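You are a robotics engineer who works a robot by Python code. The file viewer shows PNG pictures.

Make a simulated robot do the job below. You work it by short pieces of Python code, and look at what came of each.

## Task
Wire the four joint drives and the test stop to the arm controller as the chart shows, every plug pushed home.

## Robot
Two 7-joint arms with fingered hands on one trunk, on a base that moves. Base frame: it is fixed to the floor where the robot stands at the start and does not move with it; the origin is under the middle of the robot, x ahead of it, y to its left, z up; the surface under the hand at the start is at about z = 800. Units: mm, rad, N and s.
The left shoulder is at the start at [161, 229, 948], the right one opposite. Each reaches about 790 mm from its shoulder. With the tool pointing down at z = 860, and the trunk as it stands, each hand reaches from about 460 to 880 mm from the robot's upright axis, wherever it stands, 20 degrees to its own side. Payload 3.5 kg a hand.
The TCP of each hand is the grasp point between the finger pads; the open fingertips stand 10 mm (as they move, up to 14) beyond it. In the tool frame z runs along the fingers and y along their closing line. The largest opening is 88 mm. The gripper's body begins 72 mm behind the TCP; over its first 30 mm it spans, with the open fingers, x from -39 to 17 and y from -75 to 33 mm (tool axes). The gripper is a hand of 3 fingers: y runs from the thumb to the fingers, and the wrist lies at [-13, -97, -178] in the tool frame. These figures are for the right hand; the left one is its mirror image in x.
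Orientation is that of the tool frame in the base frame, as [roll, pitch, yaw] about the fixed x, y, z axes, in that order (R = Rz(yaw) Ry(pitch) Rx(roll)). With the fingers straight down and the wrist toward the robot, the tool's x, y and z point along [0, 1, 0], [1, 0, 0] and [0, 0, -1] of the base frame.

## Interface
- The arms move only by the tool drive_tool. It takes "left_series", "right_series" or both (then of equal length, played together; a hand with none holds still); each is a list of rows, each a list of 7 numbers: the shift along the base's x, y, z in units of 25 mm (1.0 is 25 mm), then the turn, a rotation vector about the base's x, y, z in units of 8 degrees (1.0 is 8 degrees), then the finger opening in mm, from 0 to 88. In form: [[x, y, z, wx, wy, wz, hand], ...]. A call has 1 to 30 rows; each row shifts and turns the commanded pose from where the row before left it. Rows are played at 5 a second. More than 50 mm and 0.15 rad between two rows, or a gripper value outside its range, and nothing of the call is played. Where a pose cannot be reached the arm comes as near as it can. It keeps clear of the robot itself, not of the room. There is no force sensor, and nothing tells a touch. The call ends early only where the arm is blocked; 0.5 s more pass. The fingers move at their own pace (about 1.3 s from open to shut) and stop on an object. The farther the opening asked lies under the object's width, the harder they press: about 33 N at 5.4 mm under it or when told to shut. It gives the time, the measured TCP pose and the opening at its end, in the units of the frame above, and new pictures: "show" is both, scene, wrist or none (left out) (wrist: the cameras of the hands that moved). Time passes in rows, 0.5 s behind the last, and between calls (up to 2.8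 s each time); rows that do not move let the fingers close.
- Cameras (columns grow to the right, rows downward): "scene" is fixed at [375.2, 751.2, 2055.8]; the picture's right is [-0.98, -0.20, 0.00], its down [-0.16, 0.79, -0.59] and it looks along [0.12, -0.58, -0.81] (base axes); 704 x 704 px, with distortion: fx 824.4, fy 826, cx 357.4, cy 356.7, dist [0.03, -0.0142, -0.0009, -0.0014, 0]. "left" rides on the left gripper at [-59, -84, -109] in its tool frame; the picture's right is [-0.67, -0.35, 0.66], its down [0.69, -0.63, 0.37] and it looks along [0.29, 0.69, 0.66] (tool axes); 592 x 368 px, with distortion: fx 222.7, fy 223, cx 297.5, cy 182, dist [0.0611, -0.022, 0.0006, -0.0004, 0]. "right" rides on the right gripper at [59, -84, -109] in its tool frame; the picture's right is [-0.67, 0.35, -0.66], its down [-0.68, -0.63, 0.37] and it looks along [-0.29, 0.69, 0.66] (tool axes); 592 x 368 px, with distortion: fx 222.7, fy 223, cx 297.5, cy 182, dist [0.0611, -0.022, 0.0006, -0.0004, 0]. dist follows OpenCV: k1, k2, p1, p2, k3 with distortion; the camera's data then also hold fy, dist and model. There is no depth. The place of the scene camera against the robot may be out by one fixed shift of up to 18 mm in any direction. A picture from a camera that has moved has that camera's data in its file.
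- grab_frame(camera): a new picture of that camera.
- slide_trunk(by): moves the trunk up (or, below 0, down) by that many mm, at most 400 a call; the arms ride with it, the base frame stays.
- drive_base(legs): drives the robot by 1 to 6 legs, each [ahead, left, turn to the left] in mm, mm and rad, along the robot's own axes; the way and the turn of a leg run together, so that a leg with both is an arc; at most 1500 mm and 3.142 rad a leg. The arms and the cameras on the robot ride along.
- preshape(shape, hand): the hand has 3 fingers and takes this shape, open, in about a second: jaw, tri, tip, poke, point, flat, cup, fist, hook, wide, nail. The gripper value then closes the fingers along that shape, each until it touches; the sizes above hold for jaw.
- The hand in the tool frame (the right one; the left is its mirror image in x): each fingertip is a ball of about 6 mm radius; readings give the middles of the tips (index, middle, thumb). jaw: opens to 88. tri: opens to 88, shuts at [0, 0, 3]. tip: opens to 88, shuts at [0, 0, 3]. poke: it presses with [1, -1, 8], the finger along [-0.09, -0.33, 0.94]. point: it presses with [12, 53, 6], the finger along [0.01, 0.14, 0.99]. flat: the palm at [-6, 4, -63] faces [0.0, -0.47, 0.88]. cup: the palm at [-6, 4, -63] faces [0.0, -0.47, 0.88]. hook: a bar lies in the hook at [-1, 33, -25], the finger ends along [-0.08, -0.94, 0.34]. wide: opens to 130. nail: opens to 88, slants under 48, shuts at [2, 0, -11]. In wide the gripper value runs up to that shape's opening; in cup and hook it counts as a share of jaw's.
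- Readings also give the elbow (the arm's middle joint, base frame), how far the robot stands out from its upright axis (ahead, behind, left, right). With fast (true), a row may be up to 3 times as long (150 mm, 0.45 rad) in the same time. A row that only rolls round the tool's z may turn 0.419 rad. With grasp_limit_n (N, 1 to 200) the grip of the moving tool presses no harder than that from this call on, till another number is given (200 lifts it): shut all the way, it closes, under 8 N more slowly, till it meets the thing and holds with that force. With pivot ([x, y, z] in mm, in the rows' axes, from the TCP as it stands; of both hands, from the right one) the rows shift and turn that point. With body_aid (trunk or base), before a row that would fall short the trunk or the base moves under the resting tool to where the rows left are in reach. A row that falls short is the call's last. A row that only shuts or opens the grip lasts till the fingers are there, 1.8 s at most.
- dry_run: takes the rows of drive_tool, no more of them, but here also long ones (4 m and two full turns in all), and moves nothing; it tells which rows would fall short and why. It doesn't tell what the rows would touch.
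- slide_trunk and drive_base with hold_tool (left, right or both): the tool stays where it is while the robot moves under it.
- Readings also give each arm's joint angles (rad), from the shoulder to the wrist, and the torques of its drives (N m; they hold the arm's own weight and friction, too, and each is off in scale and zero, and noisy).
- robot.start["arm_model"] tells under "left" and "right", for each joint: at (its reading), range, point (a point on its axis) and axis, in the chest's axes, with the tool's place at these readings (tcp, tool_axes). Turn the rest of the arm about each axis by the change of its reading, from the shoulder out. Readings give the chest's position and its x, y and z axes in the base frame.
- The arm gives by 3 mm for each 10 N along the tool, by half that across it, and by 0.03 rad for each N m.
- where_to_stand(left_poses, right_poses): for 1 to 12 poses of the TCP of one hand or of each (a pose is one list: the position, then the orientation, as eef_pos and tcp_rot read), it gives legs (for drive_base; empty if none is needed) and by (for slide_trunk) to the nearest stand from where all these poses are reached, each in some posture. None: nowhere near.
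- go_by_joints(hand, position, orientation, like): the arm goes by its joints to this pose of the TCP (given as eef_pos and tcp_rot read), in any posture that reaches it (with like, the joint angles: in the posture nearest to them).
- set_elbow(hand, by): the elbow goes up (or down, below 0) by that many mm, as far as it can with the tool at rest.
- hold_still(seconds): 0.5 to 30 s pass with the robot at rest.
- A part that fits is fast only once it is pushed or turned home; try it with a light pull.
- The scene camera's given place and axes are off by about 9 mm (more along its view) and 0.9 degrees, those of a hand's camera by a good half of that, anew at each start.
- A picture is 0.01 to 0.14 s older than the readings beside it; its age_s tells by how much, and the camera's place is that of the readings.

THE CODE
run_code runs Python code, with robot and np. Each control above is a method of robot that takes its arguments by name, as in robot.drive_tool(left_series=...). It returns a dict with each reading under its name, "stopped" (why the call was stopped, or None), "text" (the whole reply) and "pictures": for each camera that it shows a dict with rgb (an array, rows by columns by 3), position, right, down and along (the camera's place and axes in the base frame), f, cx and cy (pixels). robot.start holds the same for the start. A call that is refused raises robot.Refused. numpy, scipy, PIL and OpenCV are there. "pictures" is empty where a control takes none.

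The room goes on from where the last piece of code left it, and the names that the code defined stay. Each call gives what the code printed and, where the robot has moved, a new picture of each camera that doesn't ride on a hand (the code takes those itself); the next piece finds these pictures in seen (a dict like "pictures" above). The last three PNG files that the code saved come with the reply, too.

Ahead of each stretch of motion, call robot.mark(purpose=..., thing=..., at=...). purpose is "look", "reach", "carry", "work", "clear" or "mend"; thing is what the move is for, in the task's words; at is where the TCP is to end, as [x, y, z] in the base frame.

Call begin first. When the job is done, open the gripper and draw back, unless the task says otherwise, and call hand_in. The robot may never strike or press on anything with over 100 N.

Request:
begin()

```text
The code runs in /workdir/runs/start0.
clock: 0.0
left_eef_pos: [551.2, 102.0, 1122.8]
left_tcp_rot: [-3.14, -0.001, 1.571]
left_gripper_width: 87.7
left_shape: jaw
left_fingertips: [[-4.7, 49.6, 2.2], [9.3, 50.0, 3.7], [-0.2, -49.7, 1.4]]
left_joint angles: [2.716, 1.047, -1.264, 1.485, 2.487, -2.269, 1.857]
left_joint torques: [10.33, 0.2, 3.52, -2.12, -0.3, -0.16, 0.03]
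left_elbow: [355.7, 339.5, 1148.7]
right_eef_pos: [415.3, -348.0, 1117.3]
right_tcp_rot: [-3.141, -0.002, 1.57]
right_gripper_width: 87.8
right_shape: jaw
right_fingertips: [[4.1, 48.8, 1.7], [-9.2, 50.0, 3.1], [-0.4, -49.8, 0.8]]
right_joint angles: [1.178, 2.429, 0.019, 1.73, 2.868, -1.873, 1.009]
right_joint torques: [1.89, 7.03, 3.97, -3.64, -0.17, 0.26, 0.03]
right_elbow: [104.0, -455.2, 1123.4]
trunk travel left (down, up): [-40.0, 415.0]
robot x, y, heading: [4.0, -0.3, 0.003]
stands out: [615.0, 248.0, 408.0, 532.0]
chest position: [106.1, -1.0, 935.2]
chest axes: [[0.8988, 0.0004, -0.4383], [0.0, 1.0, 0.0008], [0.4383, -0.0007, 0.8988]]
at 0 s; pictures: scene
```

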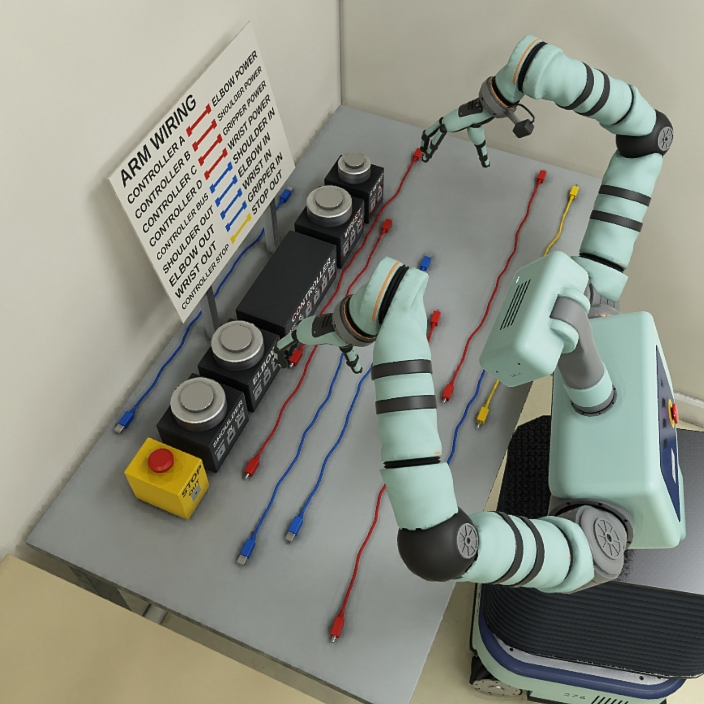

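```python
from PIL import Image
import cv2, json
print(robot.start.keys())
for k,v in robot.start.items():
    if k not in('pictures','text'): print(k,v)
P={}
for c in ['scene','left','right']:
    r=robot.grab_frame(camera=c)
    p=r['pictures'][c]; P[c]=p
    print(c,{k:v for k,v in p.items() if k!='rgb'})
    im=Image.fromarray(p['rgb']); im.resize((im.width*2,im.height*2),Image.LANCZOS).save(f'{c}0.png')
```

```text
dict_keys(['stopped', 'text', 'clock', 'left_eef_pos', 'left_tcp_rot', 'left_gripper_width', 'left_shape', 'left_fingertips', 'left_joint angles', 'left_joint torques', 'left_elbow', 'right_eef_pos', 'right_tcp_rot', 'right_gripper_width', 'right_shape', 'right_fingertips', 'right_joint angles', 'right_joint torques', 'right_elbow', 'trunk travel left (down, up)', 'robot x, y, heading', 'stands out', 'chest position', 'chest axes', 'pictures', 'arm_model'])
stopped None
clock 0.0
left_eef_pos [551.2, 102.0, 1122.8]
left_tcp_rot [-3.14, -0.001, 1.571]
left_gripper_width 87.7
left_shape jaw
left_fingertips [[-4.7, 49.6, 2.2], [9.3, 50.0, 3.7], [-0.2, -49.7, 1.4]]
left_joint angles [2.716, 1.047, -1.264, 1.485, 2.487, -2.269, 1.857]
left_joint torques [10.33, 0.2, 3.52, -2.12, -0.3, -0.16, 0.03]
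left_elbow [355.7, 339.5, 1148.7]
right_eef_pos [415.3, -348.0, 1117.3]
right_tcp_rot [-3.141, -0.002, 1.57]
right_gripper_width 87.8
right_shape jaw
right_fingertips [[4.1, 48.8, 1.7], [-9.2, 50.0, 3.1], [-0.4, -49.8, 0.8]]
right_joint angles [1.178, 2.429, 0.019, 1.73, 2.868, -1.873, 1.009]
right_joint torques [1.89, 7.03, 3.97, -3.64, -0.17, 0.26, 0.03]
right_elbow [104.0, -455.2, 1123.4]
trunk travel left (down, up) [-40.0, 415.0]
robot x, y, heading [4.0, -0.3, 0.003]
stands out [615.0, 248.0, 408.0, 532.0]
chest position [106.1, -1.0, 935.2]
chest axes [[0.8988, 0.0004, -0.4383], [0.0, 1.0, 0.0008], [0.4383, -0.0007, 0.8988]]
arm_model {'left': {'at': [2.71556, 1.0472, -1.26414, 1.48493, 2.4864, -2.26928, 1.8579], 'range': [[-1.15192, 2.96706], [-0.40143, 2.56563], [-2.56563, 2.56563], [0.03491, 2.51327], [-2.86234, 2.86234], [-2.86234, 2.86234], [-3.00197, 3.00197]], 'point': [[35.6, 173.7, -0.3], [43.7, 229.9, 36.1], [70.8, 270.8, 112.0], [133.7, 340.7, 302.8], [143.8, 279.4, 375.8], [147.0, 116.7, 482.1], [196.0, 116.7, 457.3]], 'axis': [[0.001, -0.9556, -0.2948], [-0.9124, -0.1215, 0.3909], [-0.2996, -0.4524, -0.84], [0.954, -0.1508, -0.2591], [-0.0162, 0.837, -0.547], [-0.8211, 0.2446, -0.5158], [-0.8924, 0.0004, 0.4512]], 'slides': [False, False, False, False, False, False, False], 'tcp': [312.4, 103.9, 365.3], 'tool_axes': [[-0.0001, 1.0, -0.001], [0.8974, 0.0005, 0.4412], [0.4412, -0.0009, -0.8974]]}, 'right': {'at': [1.1781, 2.4302, 0.01868, 1.72927, 2.86705, -1.87326, 1.00932], 'range': [[-1.15192, 2.96706], [-0.40143, 2.56563], [-2.56563, 2.56563], [0.03491, 2.51327], [-2.86234, 2.86234], [-2.86234, 2.86234], [-3.00197, 3.00197]], 'point': [[35.5, -172.3, 0.0], [53.8, -236.0, 11.8], [9.3, -303.7, 51.8], [-84.0, -453.4, 170.8], [-56.3, -436.9, 261.2], [28.7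, -359.3, 417.8], [77.7, -359.3, 393.0]], 'axis': [[-0.0016, -0.9551, 0.2962], [-0.3788, -0.2735, -0.8841], [-0.4926, -0.7492, 0.4428], [-0.7905, 0.598, 0.1325], [0.4373, 0.3995, 0.8057], [0.7769, -0.4618, 0.4281], [0.8925, 0.0002, -0.4511]], 'slides': [False, False, False, False, False, False, False], 'tcp': [194.1, -346.5, 301.0], 'tool_axes': [[0.0003, 1.0, 0.0011], [0.8974, -0.0008, 0.4413], [0.4413, 0.0008, -0.8974]]}}
scene {'position': array([ 375.2,  751.2, 2055.8]), 'right': array([-0.9803, -0.1973,  0.    ]), 'down': array([-0.1596,  0.7932, -0.5876]), 'along': array([ 0.1159, -0.5761, -0.8091]), 'f': 824.4, 'cx': 357.4, 'cy': 356.7, 'fy': 826.0, 'dist': array([ 0.03  , -0.0142, -0.0009, -0.0014,  0.    ]), 'model': 'radial', 'age_s': 0.057}
left {'position': array([ 467.9,   44.3, 1231.6]), 'right': array([-0.349 , -0.669 , -0.6562]), 'down': array([-0.63  ,  0.6859, -0.3641]), 'along': array([ 0.6938,  0.2865, -0.6608]), 'f': 222.7, 'cx': 297.5, 'cy': 182.0, 'fy': 223.0, 'dist': array([ 0.0611, -0.022 ,  0.0006, -0.0004,  0.    ]), 'model': 'radial', 'age_s': 0.028}
right {'position': array([ 332.3, -290.6, 1225. ]), 'right': array([ 0.3493, -0.6716,  0.6534]), 'down': array([-0.6308, -0.6842, -0.3661]), 'along': array([ 0.6929, -0.2842, -0.6626]), 'f': 222.7, 'cx': 297.5, 'cy': 182.0, 'fy': 223.0, 'dist': array([ 0.0611, -0.022 ,  0.0006, -0.0004,  0.    ]), 'model': 'radial', 'age_s': 0.038}
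at 0 s; pictures: scene0.png, left0.png, right0.png
```

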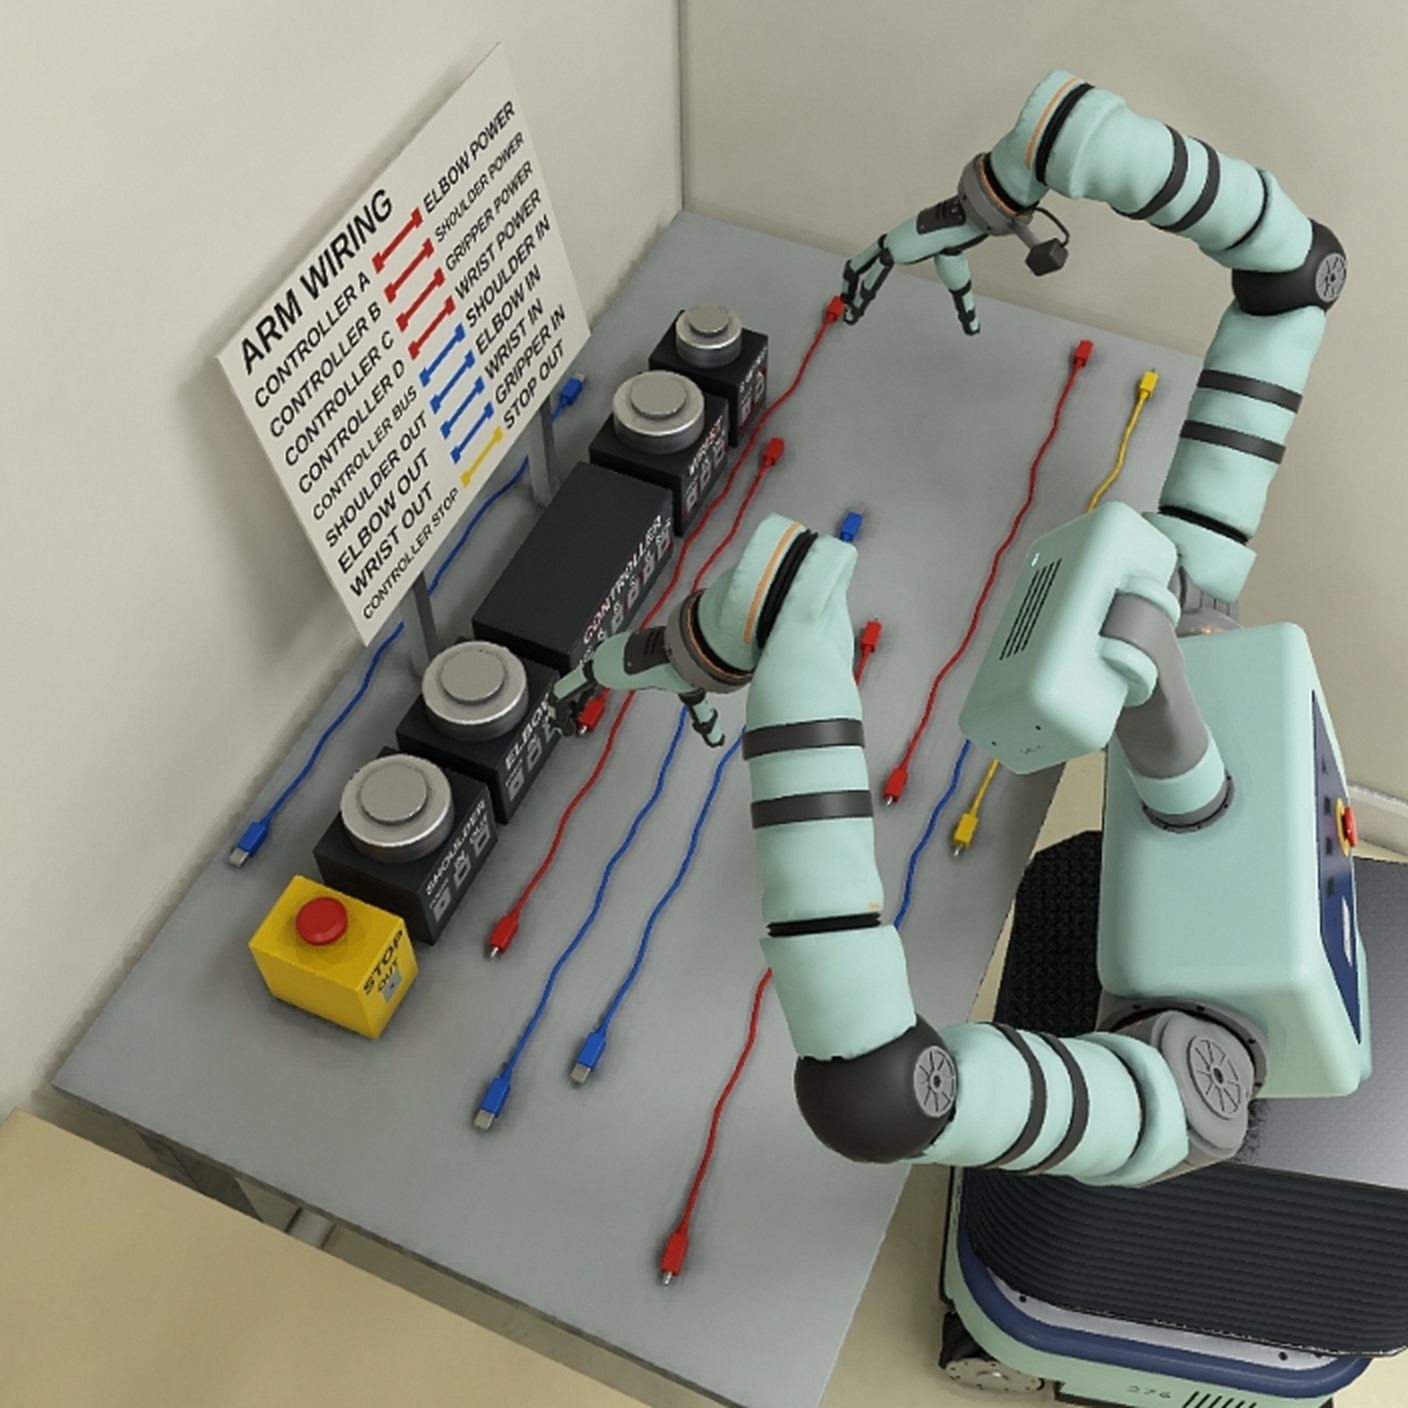

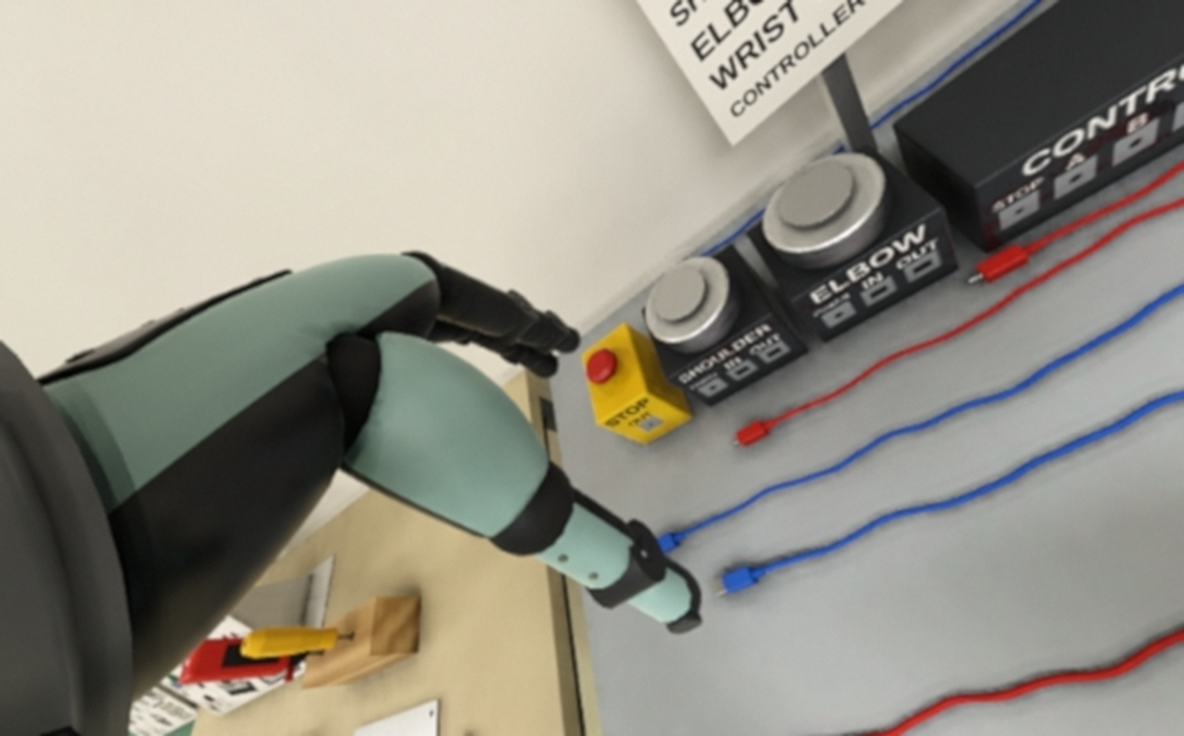

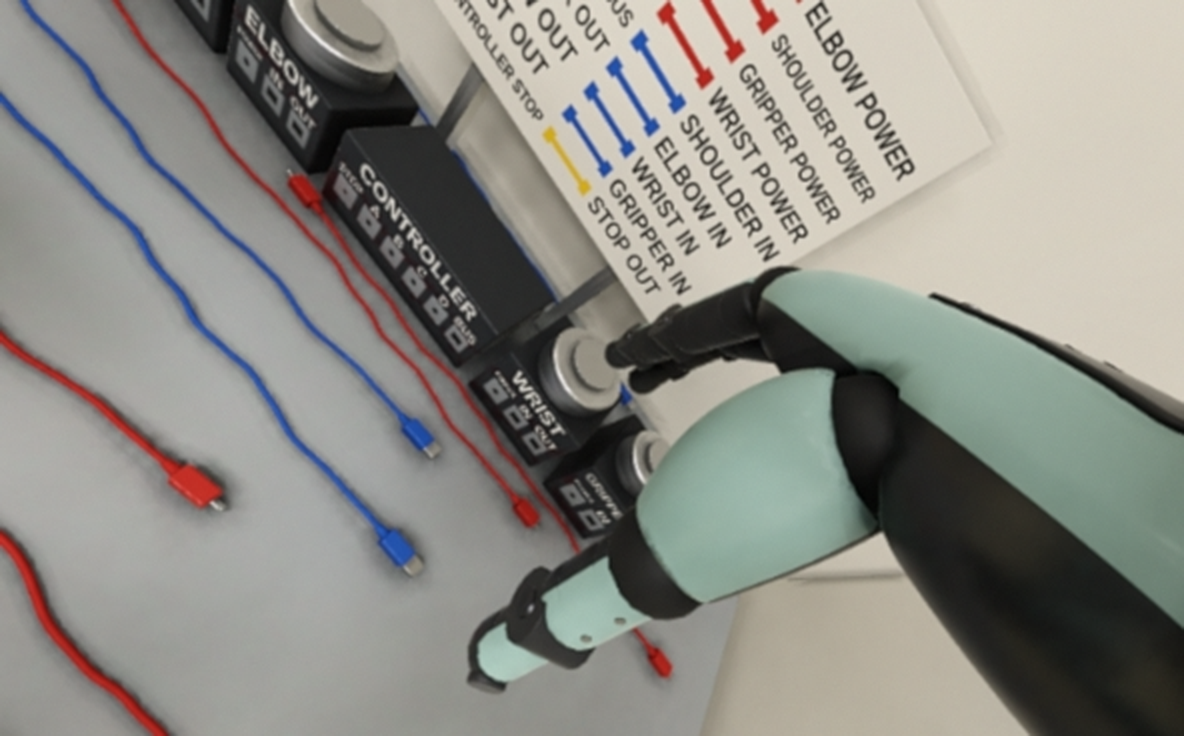

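```python
from scipy.spatial.transform import Rotation as Rot
def K_(p): return np.array([[p['f'],0,p['cx']],[0,p.get('fy',p['f']),p['cy']],[0,0,1.]])
def Rc_(p): return np.array([p['right'],p['down'],p['along']])
def proj(p,X):
    X=np.asarray(X,float); sh=X.shape[:-1]
    c=(X.reshape(-1,3)-p['position'])@Rc_(p).T
    z=c[:,2]; x=c[:,0]/z; y=c[:,1]/z; r2=x*x+y*y
    k1,k2,p1,p2,k3=p['dist']
    f=1+k1*r2+k2*r2*r2+k3*r2**3
    u=(x*f+2*p1*x*y+p2*(r2+2*x*x))*p['f']+p['cx']; v=(y*f+p1*(r2+2*y*y)+2*p2*x*y)*p.get('fy',p['f'])+p['cy']
    bad=(z<=1)|(r2>3.2); u[bad]=-1e4; v[bad]=-1e4
    return np.stack([u,v],-1).reshape(sh+(2,))
def ray(p,uv):
    uv=np.asarray(uv,float).reshape(-1,1,2)
    n=cv2.undistortPointsIter(uv,K_(p),np.array(p['dist'],float),None,None,(3,100,1e-10)).reshape(-1,2)
    d=np.c_[n,np.ones(len(n))]@Rc_(p); d/=np.linalg.norm(d,axis=1)[:,None]
    return d[0] if len(d)==1 else d
def onplane(p,uv,ax,val):
    d=ray(p,uv); return p['position']+d*((val-p['position'][ax])/d[...,ax])[...,None]
def tri(obs):
    A=np.zeros((3,3));b=np.zeros(3)
    for p,uv in obs:
        d=ray(p,uv);M=np.eye(3)-np.outer(d,d);A+=M;b+=M@p['position']
    X=np.linalg.solve(A,b)
    return X,[np.round(proj(p,X)-uv,1) for p,uv in obs]
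def rect(p,o,ex,ey,w,h,s):
    # o origin (top-left), ex/ey unit dirs, w,h in mm, s px/mm
    U,V=np.meshgrid(np.arange(int(w*s))/s,np.arange(int(h*s))/s)
    X=np.array(o,float)+U[...,None]*np.array(ex,float)+V[...,None]*np.array(ey,float)
    m=proj(p,X).astype(np.float32)
    return cv2.remap(p['rgb'],m[...,0],m[...,1],cv2.INTER_CUBIC)
def top(p,x0,x1,y0,y1,z,s,g=50):
    im=rect(p,[x1,y1,z],[0,-1,0],[-1,0,0],y1-y0,x1-x0,s).copy()
    ov=im.copy()
    for y in np.arange(np.ceil(y0/g)*g,y1,g):
        u=int((y1-y)*s); cv2.line(ov,(u,0),(u,im.shape[0]),(255,255,0),1)
    for x in np.arange(np.ceil(x0/g)*g,x1,g):
        v=int((x1-x)*s); cv2.line(ov,(0,v),(im.shape[1],v),(255,255,0),1)
    im=cv2.addWeighted(im,0.78,ov,0.22,0)
    for y in np.arange(np.ceil(y0/g)*g,y1,g):
        cv2.putText(im,str(int(y)),(int((y1-y)*s)+2,12),0,0.4,(0,255,0),1)
    for x in np.arange(np.ceil(x0/g)*g,x1,g):
        cv2.putText(im,str(int(x)),(2,int((x1-x)*s)-2),0,0.4,(0,255,0),1)
    return im
def save(im,n): Image.fromarray(im).save(n)
def crop(p,u0,v0,u1,v1,s):
    return cv2.resize(p['rgb'][v0:v1,u0:u1],None,fx=s,fy=s,interpolation=cv2.INTER_CUBIC)
save(top(P['scene'],200,1000,-750,750,805,1.1),'a.png')
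save(top(P['left'],200,1000,-750,750,805,1.1),'b.png')
save(top(P['right'],200,1000,-750,750,805,1.1),'c.png')
```

```text
at 0 s; pictures: a.png, b.png, c.png
```

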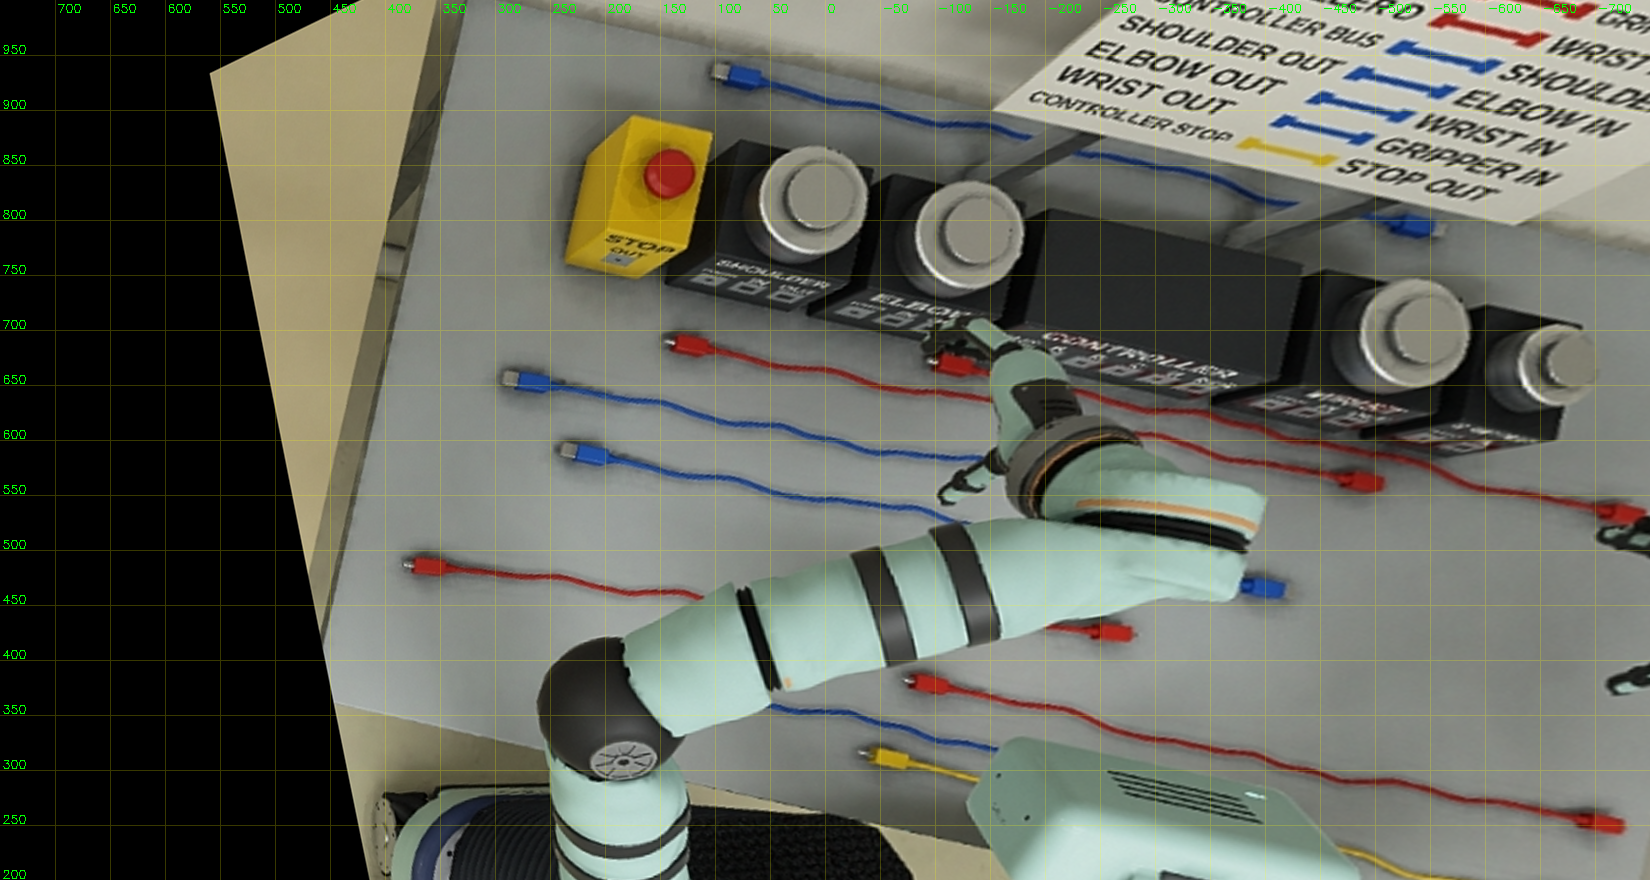

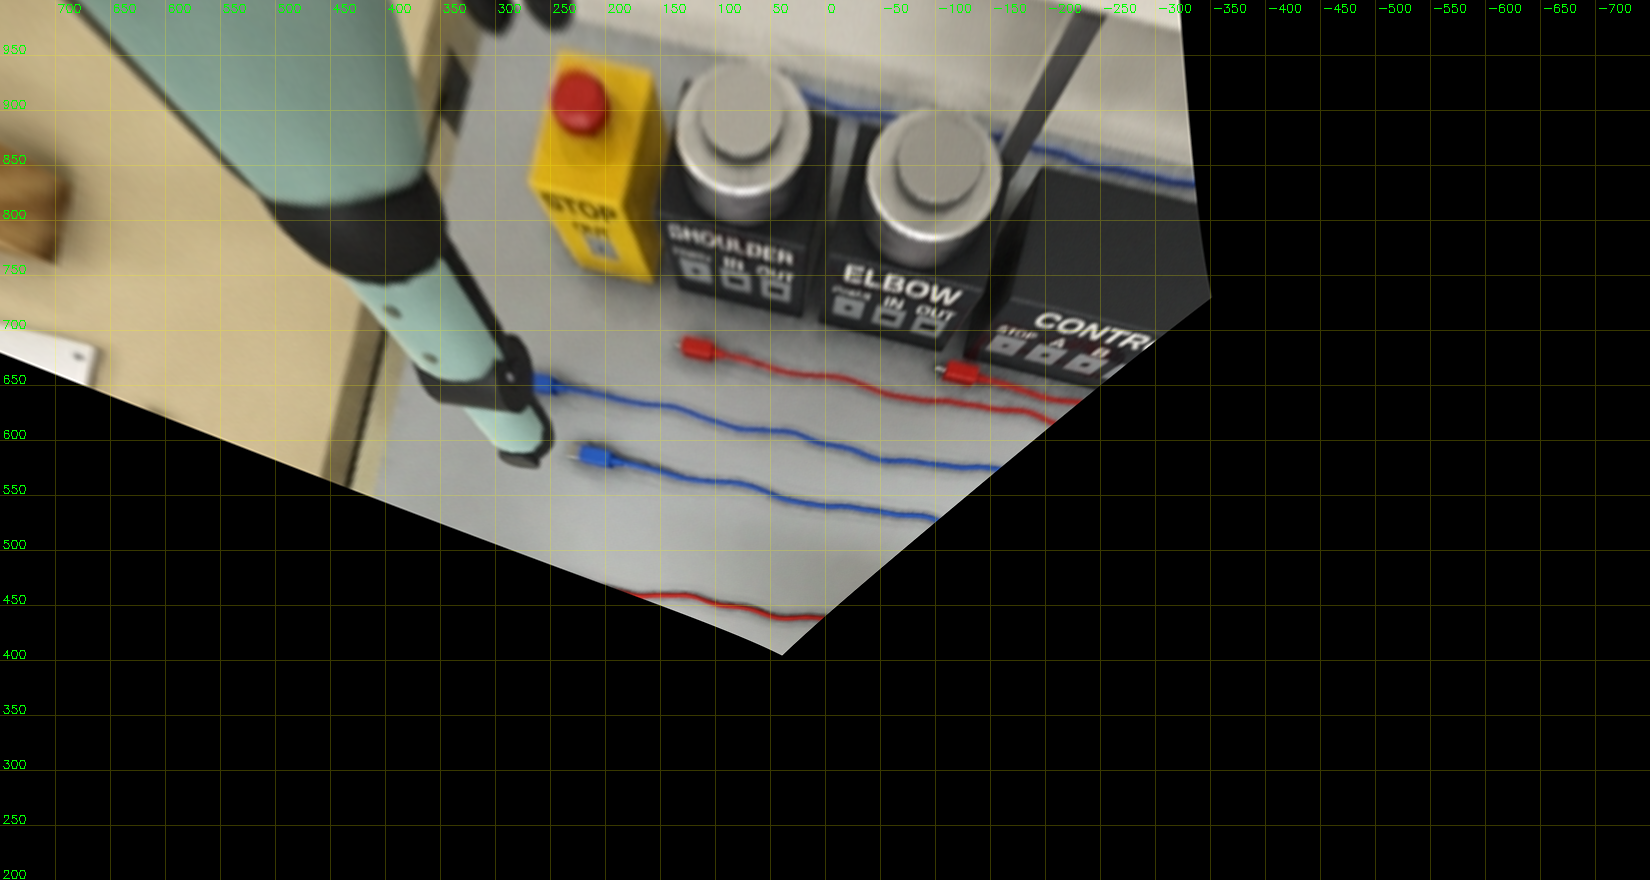

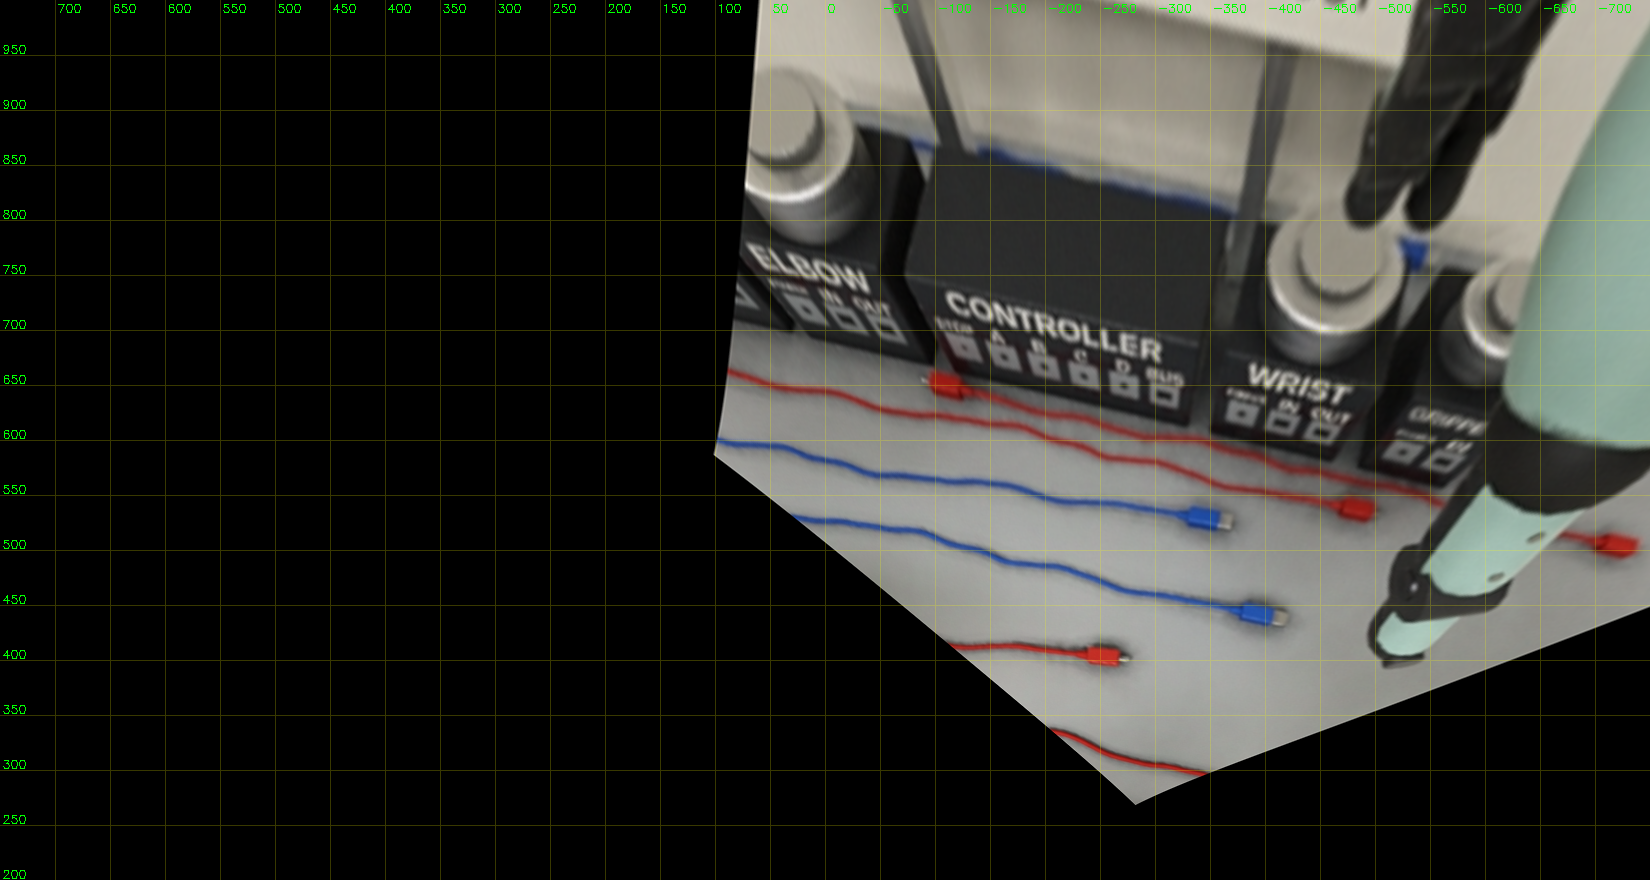

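```python
save(crop(P['scene'],100,300,340,600,5),'a.png')
save(crop(P['left'],280,20,592,320,5),'b.png')
save(crop(P['right'],70,40,340,300,5),'c.png')
```

```text
at 0 s; pictures: a.png, b.png, c.png
```

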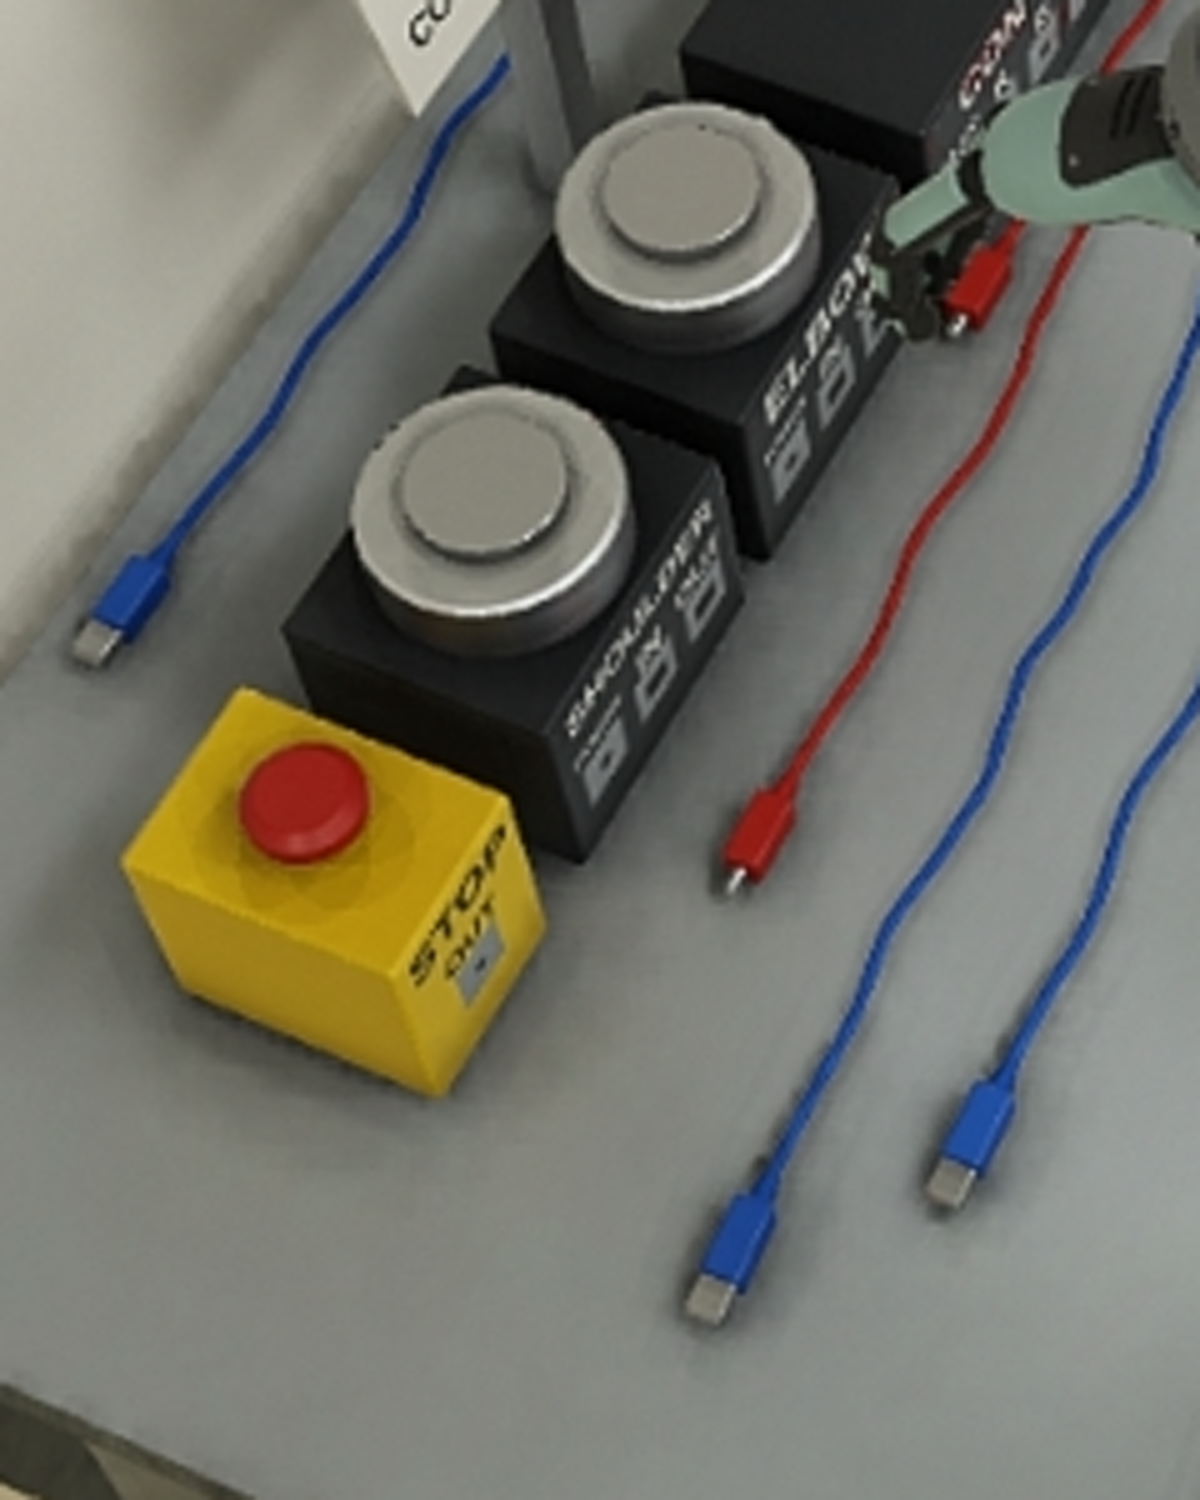

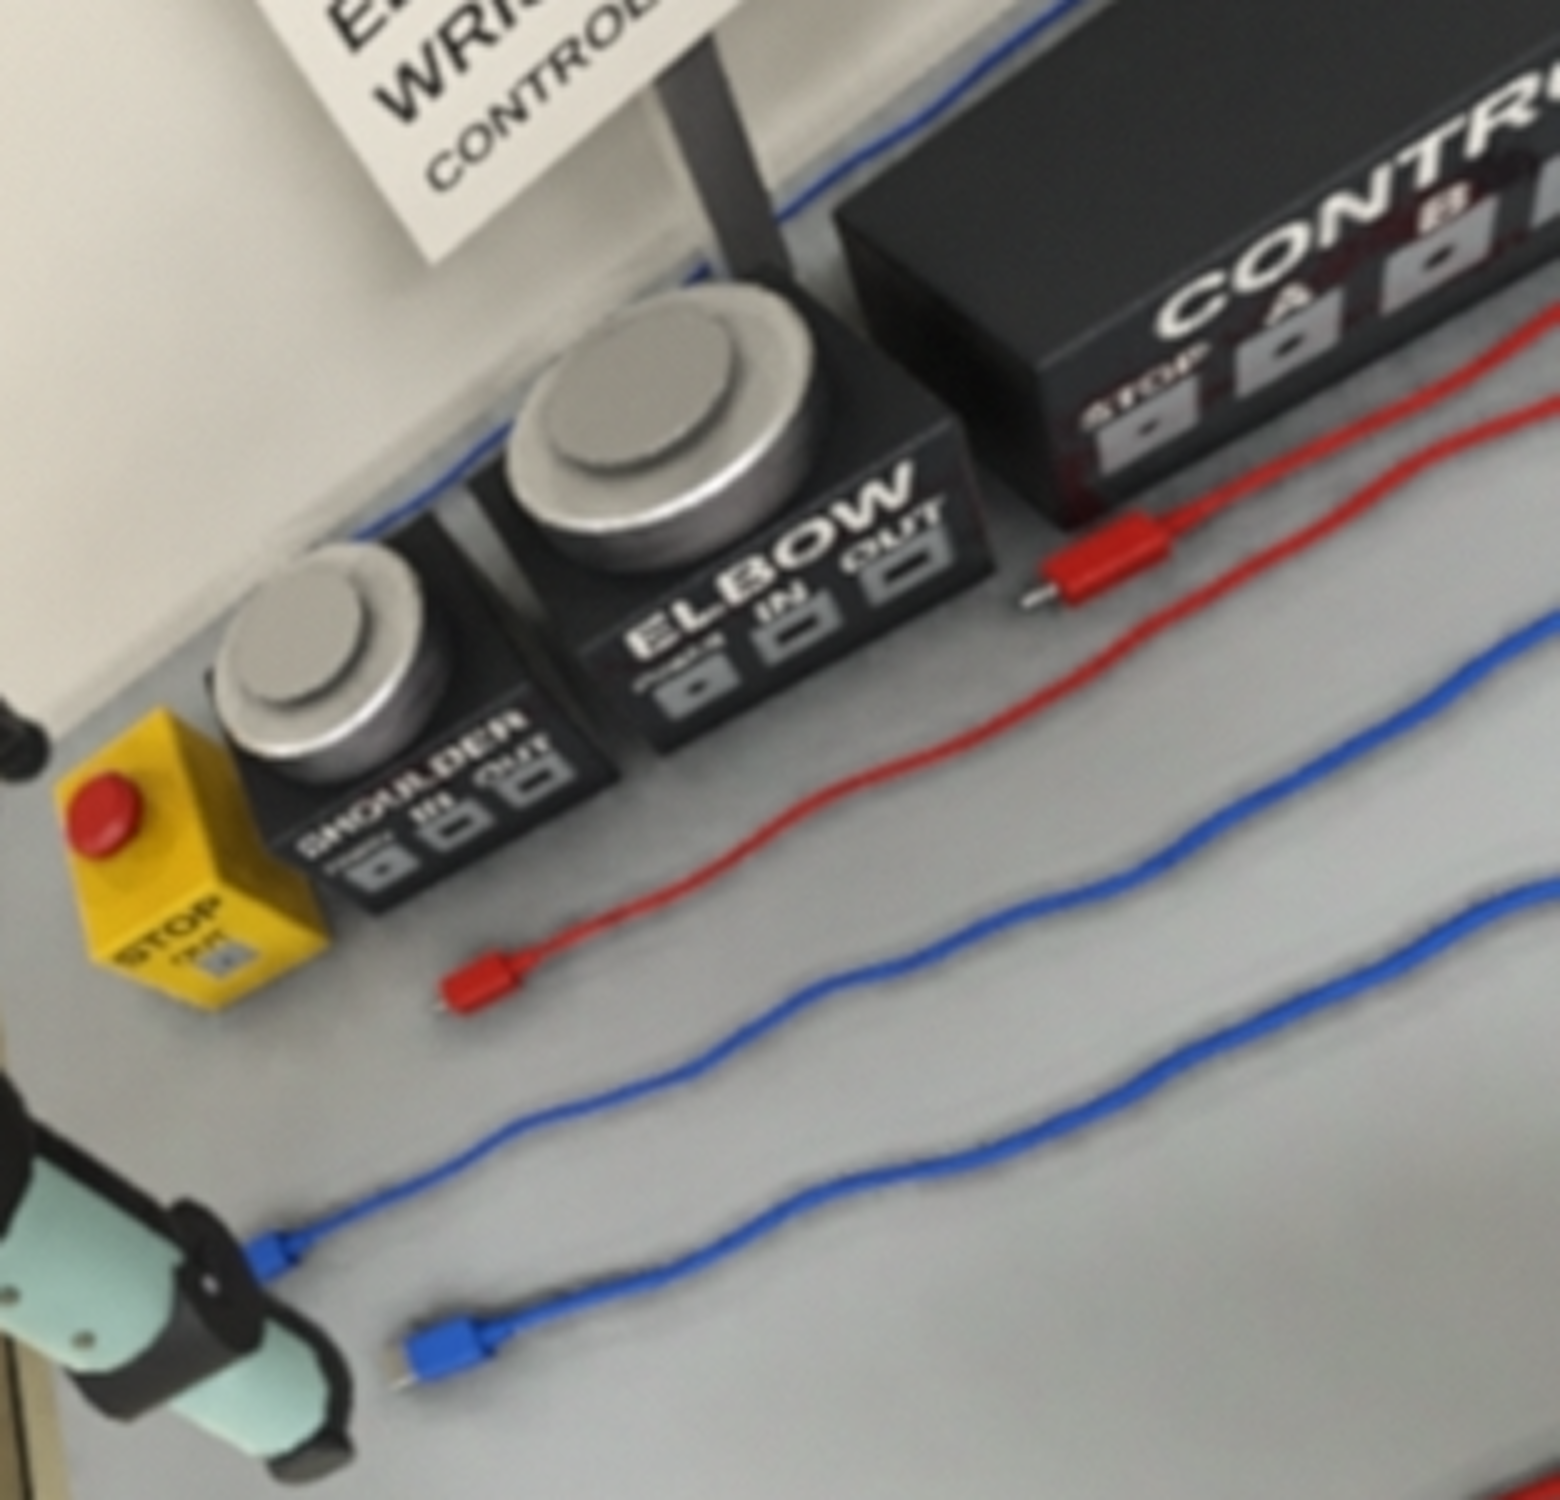

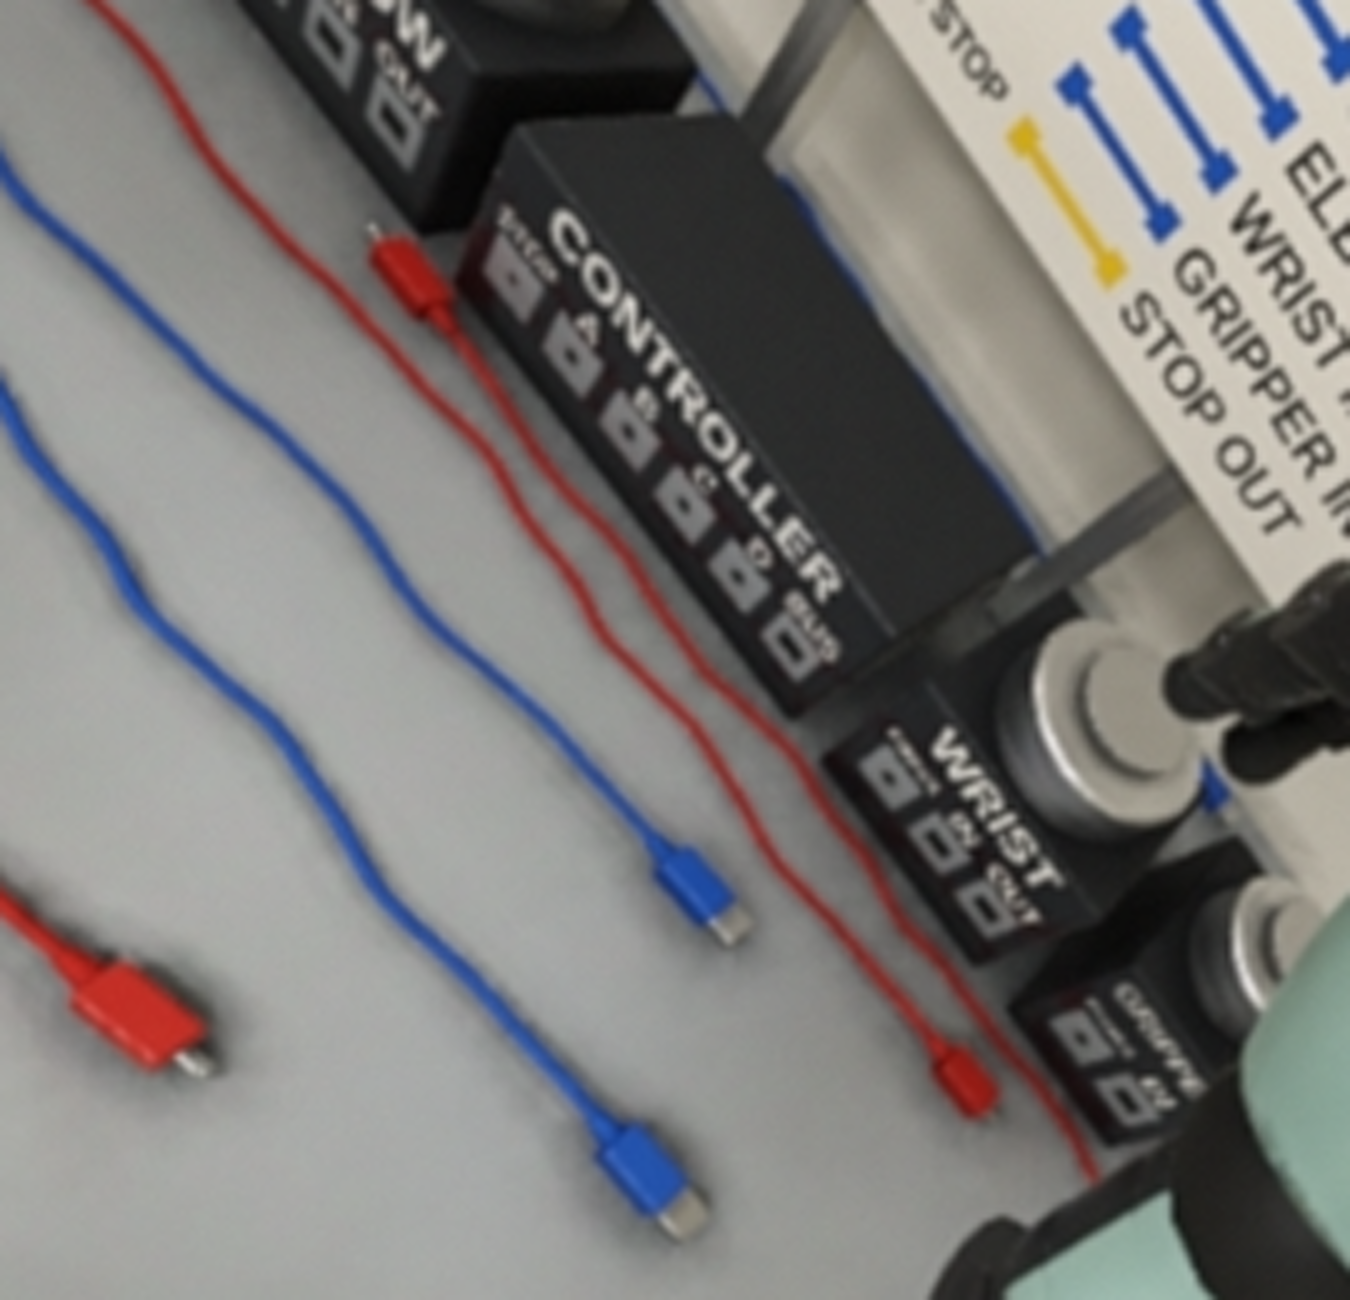

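```python
from scipy.optimize import least_squares
def cc(u0,v0,s,d): return {k:np.array([u0+(x+.5)/s-.5,v0+(y+.5)/s-.5]) for k,(x,y) in d.items()}
oS=cc(100,300,5,dict(STOP=(481,965),SP=(605,767),SI=(655,680),SO=(703,597),EP=(791,466),EI=(835,388),
 st_tfl=(393,977),st_tfr=(505,793),st_tbl=(122,860),st_tbr=(243,688),st_bfl=(440,1098),st_bfr=(547,922),st_bbl=(183,990),
 sh_bfl=(581,863),sh_bfr=(745,597),sh_tfl=(548,735),sh_tfr=(715,455),sh_tbl=(283,630),
 el_bfl=(765,560),el_tfl=(738,425),el_tbl=(490,325),el_tfr=(893,178),co_tbl=(680,50),co_tfl=(925,135),
 chBL=(416,116),R2L=(729,890),B3L=(943,1205),R1L=(952,332)))
oL=cc(280,20,5,dict(STOP=(226,958),SP=(382,868),SI=(456,826),SO=(538,779),EP=(697,687),EI=(796,631),EO=(908,567),CS=(1148,427),A=(1288,345),B=(1438,257),
 st_tfl=(92,960),st_tfr=(222,880),st_tbl=(55,783),st_tbr=(163,708),st_bfl=(212,1010),st_bfr=(331,943),sh_bfl=(376,915),sh_bfr=(621,776),sh_tfr=(533,683),
 el_bfl=(661,755),el_bfr=(996,571),el_tfl=(580,655),el_tfr=(958,415),co_tfl=(1040,368),co_tbl=(833,213),co_bfl=(1063,530),chBL=(431,266),R2L=(433,1008),R1L=(1021,603),B3L=(385,1368)))
oR=cc(70,40,5,dict(EI=(333,38),EO=(395,128),CS=(512,277),A=(572,355),B=(629,430),C=(685,503),D=(739,575),BUS=(792,645),WP=(889,777),WI=(938,844),WO=(986,909),GP=(1079,1037),GI=(1126,1101),
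 el_bfr=(420,235),el_tfr=(470,72),co_tfl=(520,125),co_tfr=(893,636),co_bfr=(792,720),co_bfl=(455,272),co_tbl=(735,115),co_tbr=(1035,553),
 wr_bfl=(822,762),wr_bfr=(975,966),wr_tfl=(925,678),wr_tfr=(1095,920),gr_bfl=(1008,1005),gr_bfr=(1112,1148),R1L=(372,226)))
for k in oS:
    obs=[(P[c],o[k]) for c,o in (('scene',oS),('left',oL),('right',oR)) if k in o]
    if len(obs)>1: X,e=tri(obs); print(k,X.round(1),e)
for k in oR:
    if k in oL: X,e=tri([(P['left'],oL[k]),(P['right'],oR[k])]); print('LR',k,X.round(1),e)
save(crop(P['scene'],230,130,470,400,5),'a.png')
save(crop(P['scene'],400,150,620,490,4),'b.png')
```

```text
STOP [759.3 196.5 824.8] [array([-0.7, -0.8]), array([0.2, 0.7])]
SP [742.2 115.3 820.5] [array([-0.6, -0.7]), array([0.2, 0.7])]
SI [734.1  80.  821.1] [array([-0.1, -0.2]), array([0. , 0.2])]
SO [727.2  43.8 819.3] [array([0.1, 0.1]), array([-0.1, -0.1])]
EP [713.7 -18.9 814.9] [array([-0.2, -0.4]), array([0.1, 0.4])]
EI [693.9 -42.2 834.5] [array([4.1, 0.4]), array([-3.4,  3.3]), array([6. , 0.8])]
st_tfl [767.7 230.7 879.9] [array([-0.7, -0.8]), array([0.2, 0.7])]
st_tfr [753.4 160.4 876.9] [array([-0.2, -0.3]), array([0. , 0.2])]
st_tbl [866.9 206.8 879.2] [array([-1. , -1.5]), array([0.2, 1.1])]
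st_tbr [850.4 139.2 878.1] [array([-0.6, -1. ]), array([0.1, 0.8])]
st_bfl [768.1 230.1 789.5] [array([-0.6, -0.6]), array([0.1, 0.5])]
st_bfr [752.6 161.  788.5] [array([-0.3, -0.3]), array([0.1, 0.3])]
sh_bfl [748.5 136.4 787.2] [array([-0.3, -0.4]), array([0.1, 0.4])]
sh_bfr [722.8  20.9 785.5] [array([-0.2, -0.3]), array([0.1, 0.3])]
sh_tfr [722.5  21.3 876.7] [array([0.2, 0.2]), array([-0.1, -0.3])]
el_bfl [719.5   4.5 784.9] [array([ 0., -0.]), array([-0., -0.])]
el_tfl [720.2   4.1 872.1] [array([-0.1, -0.2]), array([-0. ,  0.2])]
el_tfr [681.3 -98.5 889. ] [array([4.8, 0.6]), array([-4.7,  5.4]), array([7.1, 0.1])]
co_tbl [ 775.4 -142.9  885.4] [array([3.6, 0.3]), array([-4.2,  4. ]), array([3.8, 0.5])]
co_tfl [ 676.5 -119.4  889.4] [array([3.9, 0.4]), array([-4.6,  4.2]), array([5.2, 0.1])]
chBL [845.2 -57.9 940. ] [array([-0.2, -1.7]), array([-0.2,  1.8])]
R2L [693.6 139.7 793.2] [array([-0.1, -0.1]), array([0. , 0.1])]
B3L [593.8 237.4 796.1] [array([-0.4, -0.2]), array([0.2, 0.4])]
R1L [664.7 -92.7 806.5] [array([4.2, 0.7]), array([-3.2,  3.5]), array([ 6.2, -0.2])]
LR EI [682.6 -44.7 844.8] [array([1.7, 3. ]), array([ 3.2, -1. ])]
LR EO [675.1 -78.4 842.2] [array([2. , 3.4]), array([ 3.5, -1.2])]
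LR CS [ 660.  -141.3  843.7] [array([2.2, 3.5]), array([ 3.1, -1.2])]
LR A [ 653.  -174.6  842.6] [array([2.3, 3.6]), array([ 2.9, -1.2])]
LR B [ 645.3 -207.7  842.2] [array([2.3, 3.7]), array([ 2.8, -1.3])]
LR el_bfr [ 671.6 -100.4  810.1] [array([2. , 3.3]), array([ 3.2, -1.1])]
LR el_tfr [669.3 -99.7 898.1] [array([2.6, 4.4]), array([ 4. , -1.6])]
LR co_tfl [ 666.8 -119.9  896.7] [array([1.8, 3.2]), array([ 2.7, -1.1])]
LR co_bfl [ 666.9 -119.   813.4] [array([1.9, 3.2]), array([ 3. , -1.1])]
LR co_tbl [ 761.9 -142.8  894.6] [array([1.2, 2.3]), array([ 1.8, -1. ])]
LR R1L [655.2 -93.6 815.2] [array([2.2, 3.5]), array([ 3.6, -1.1])]
at 0 s; pictures: a.png, b.png
```

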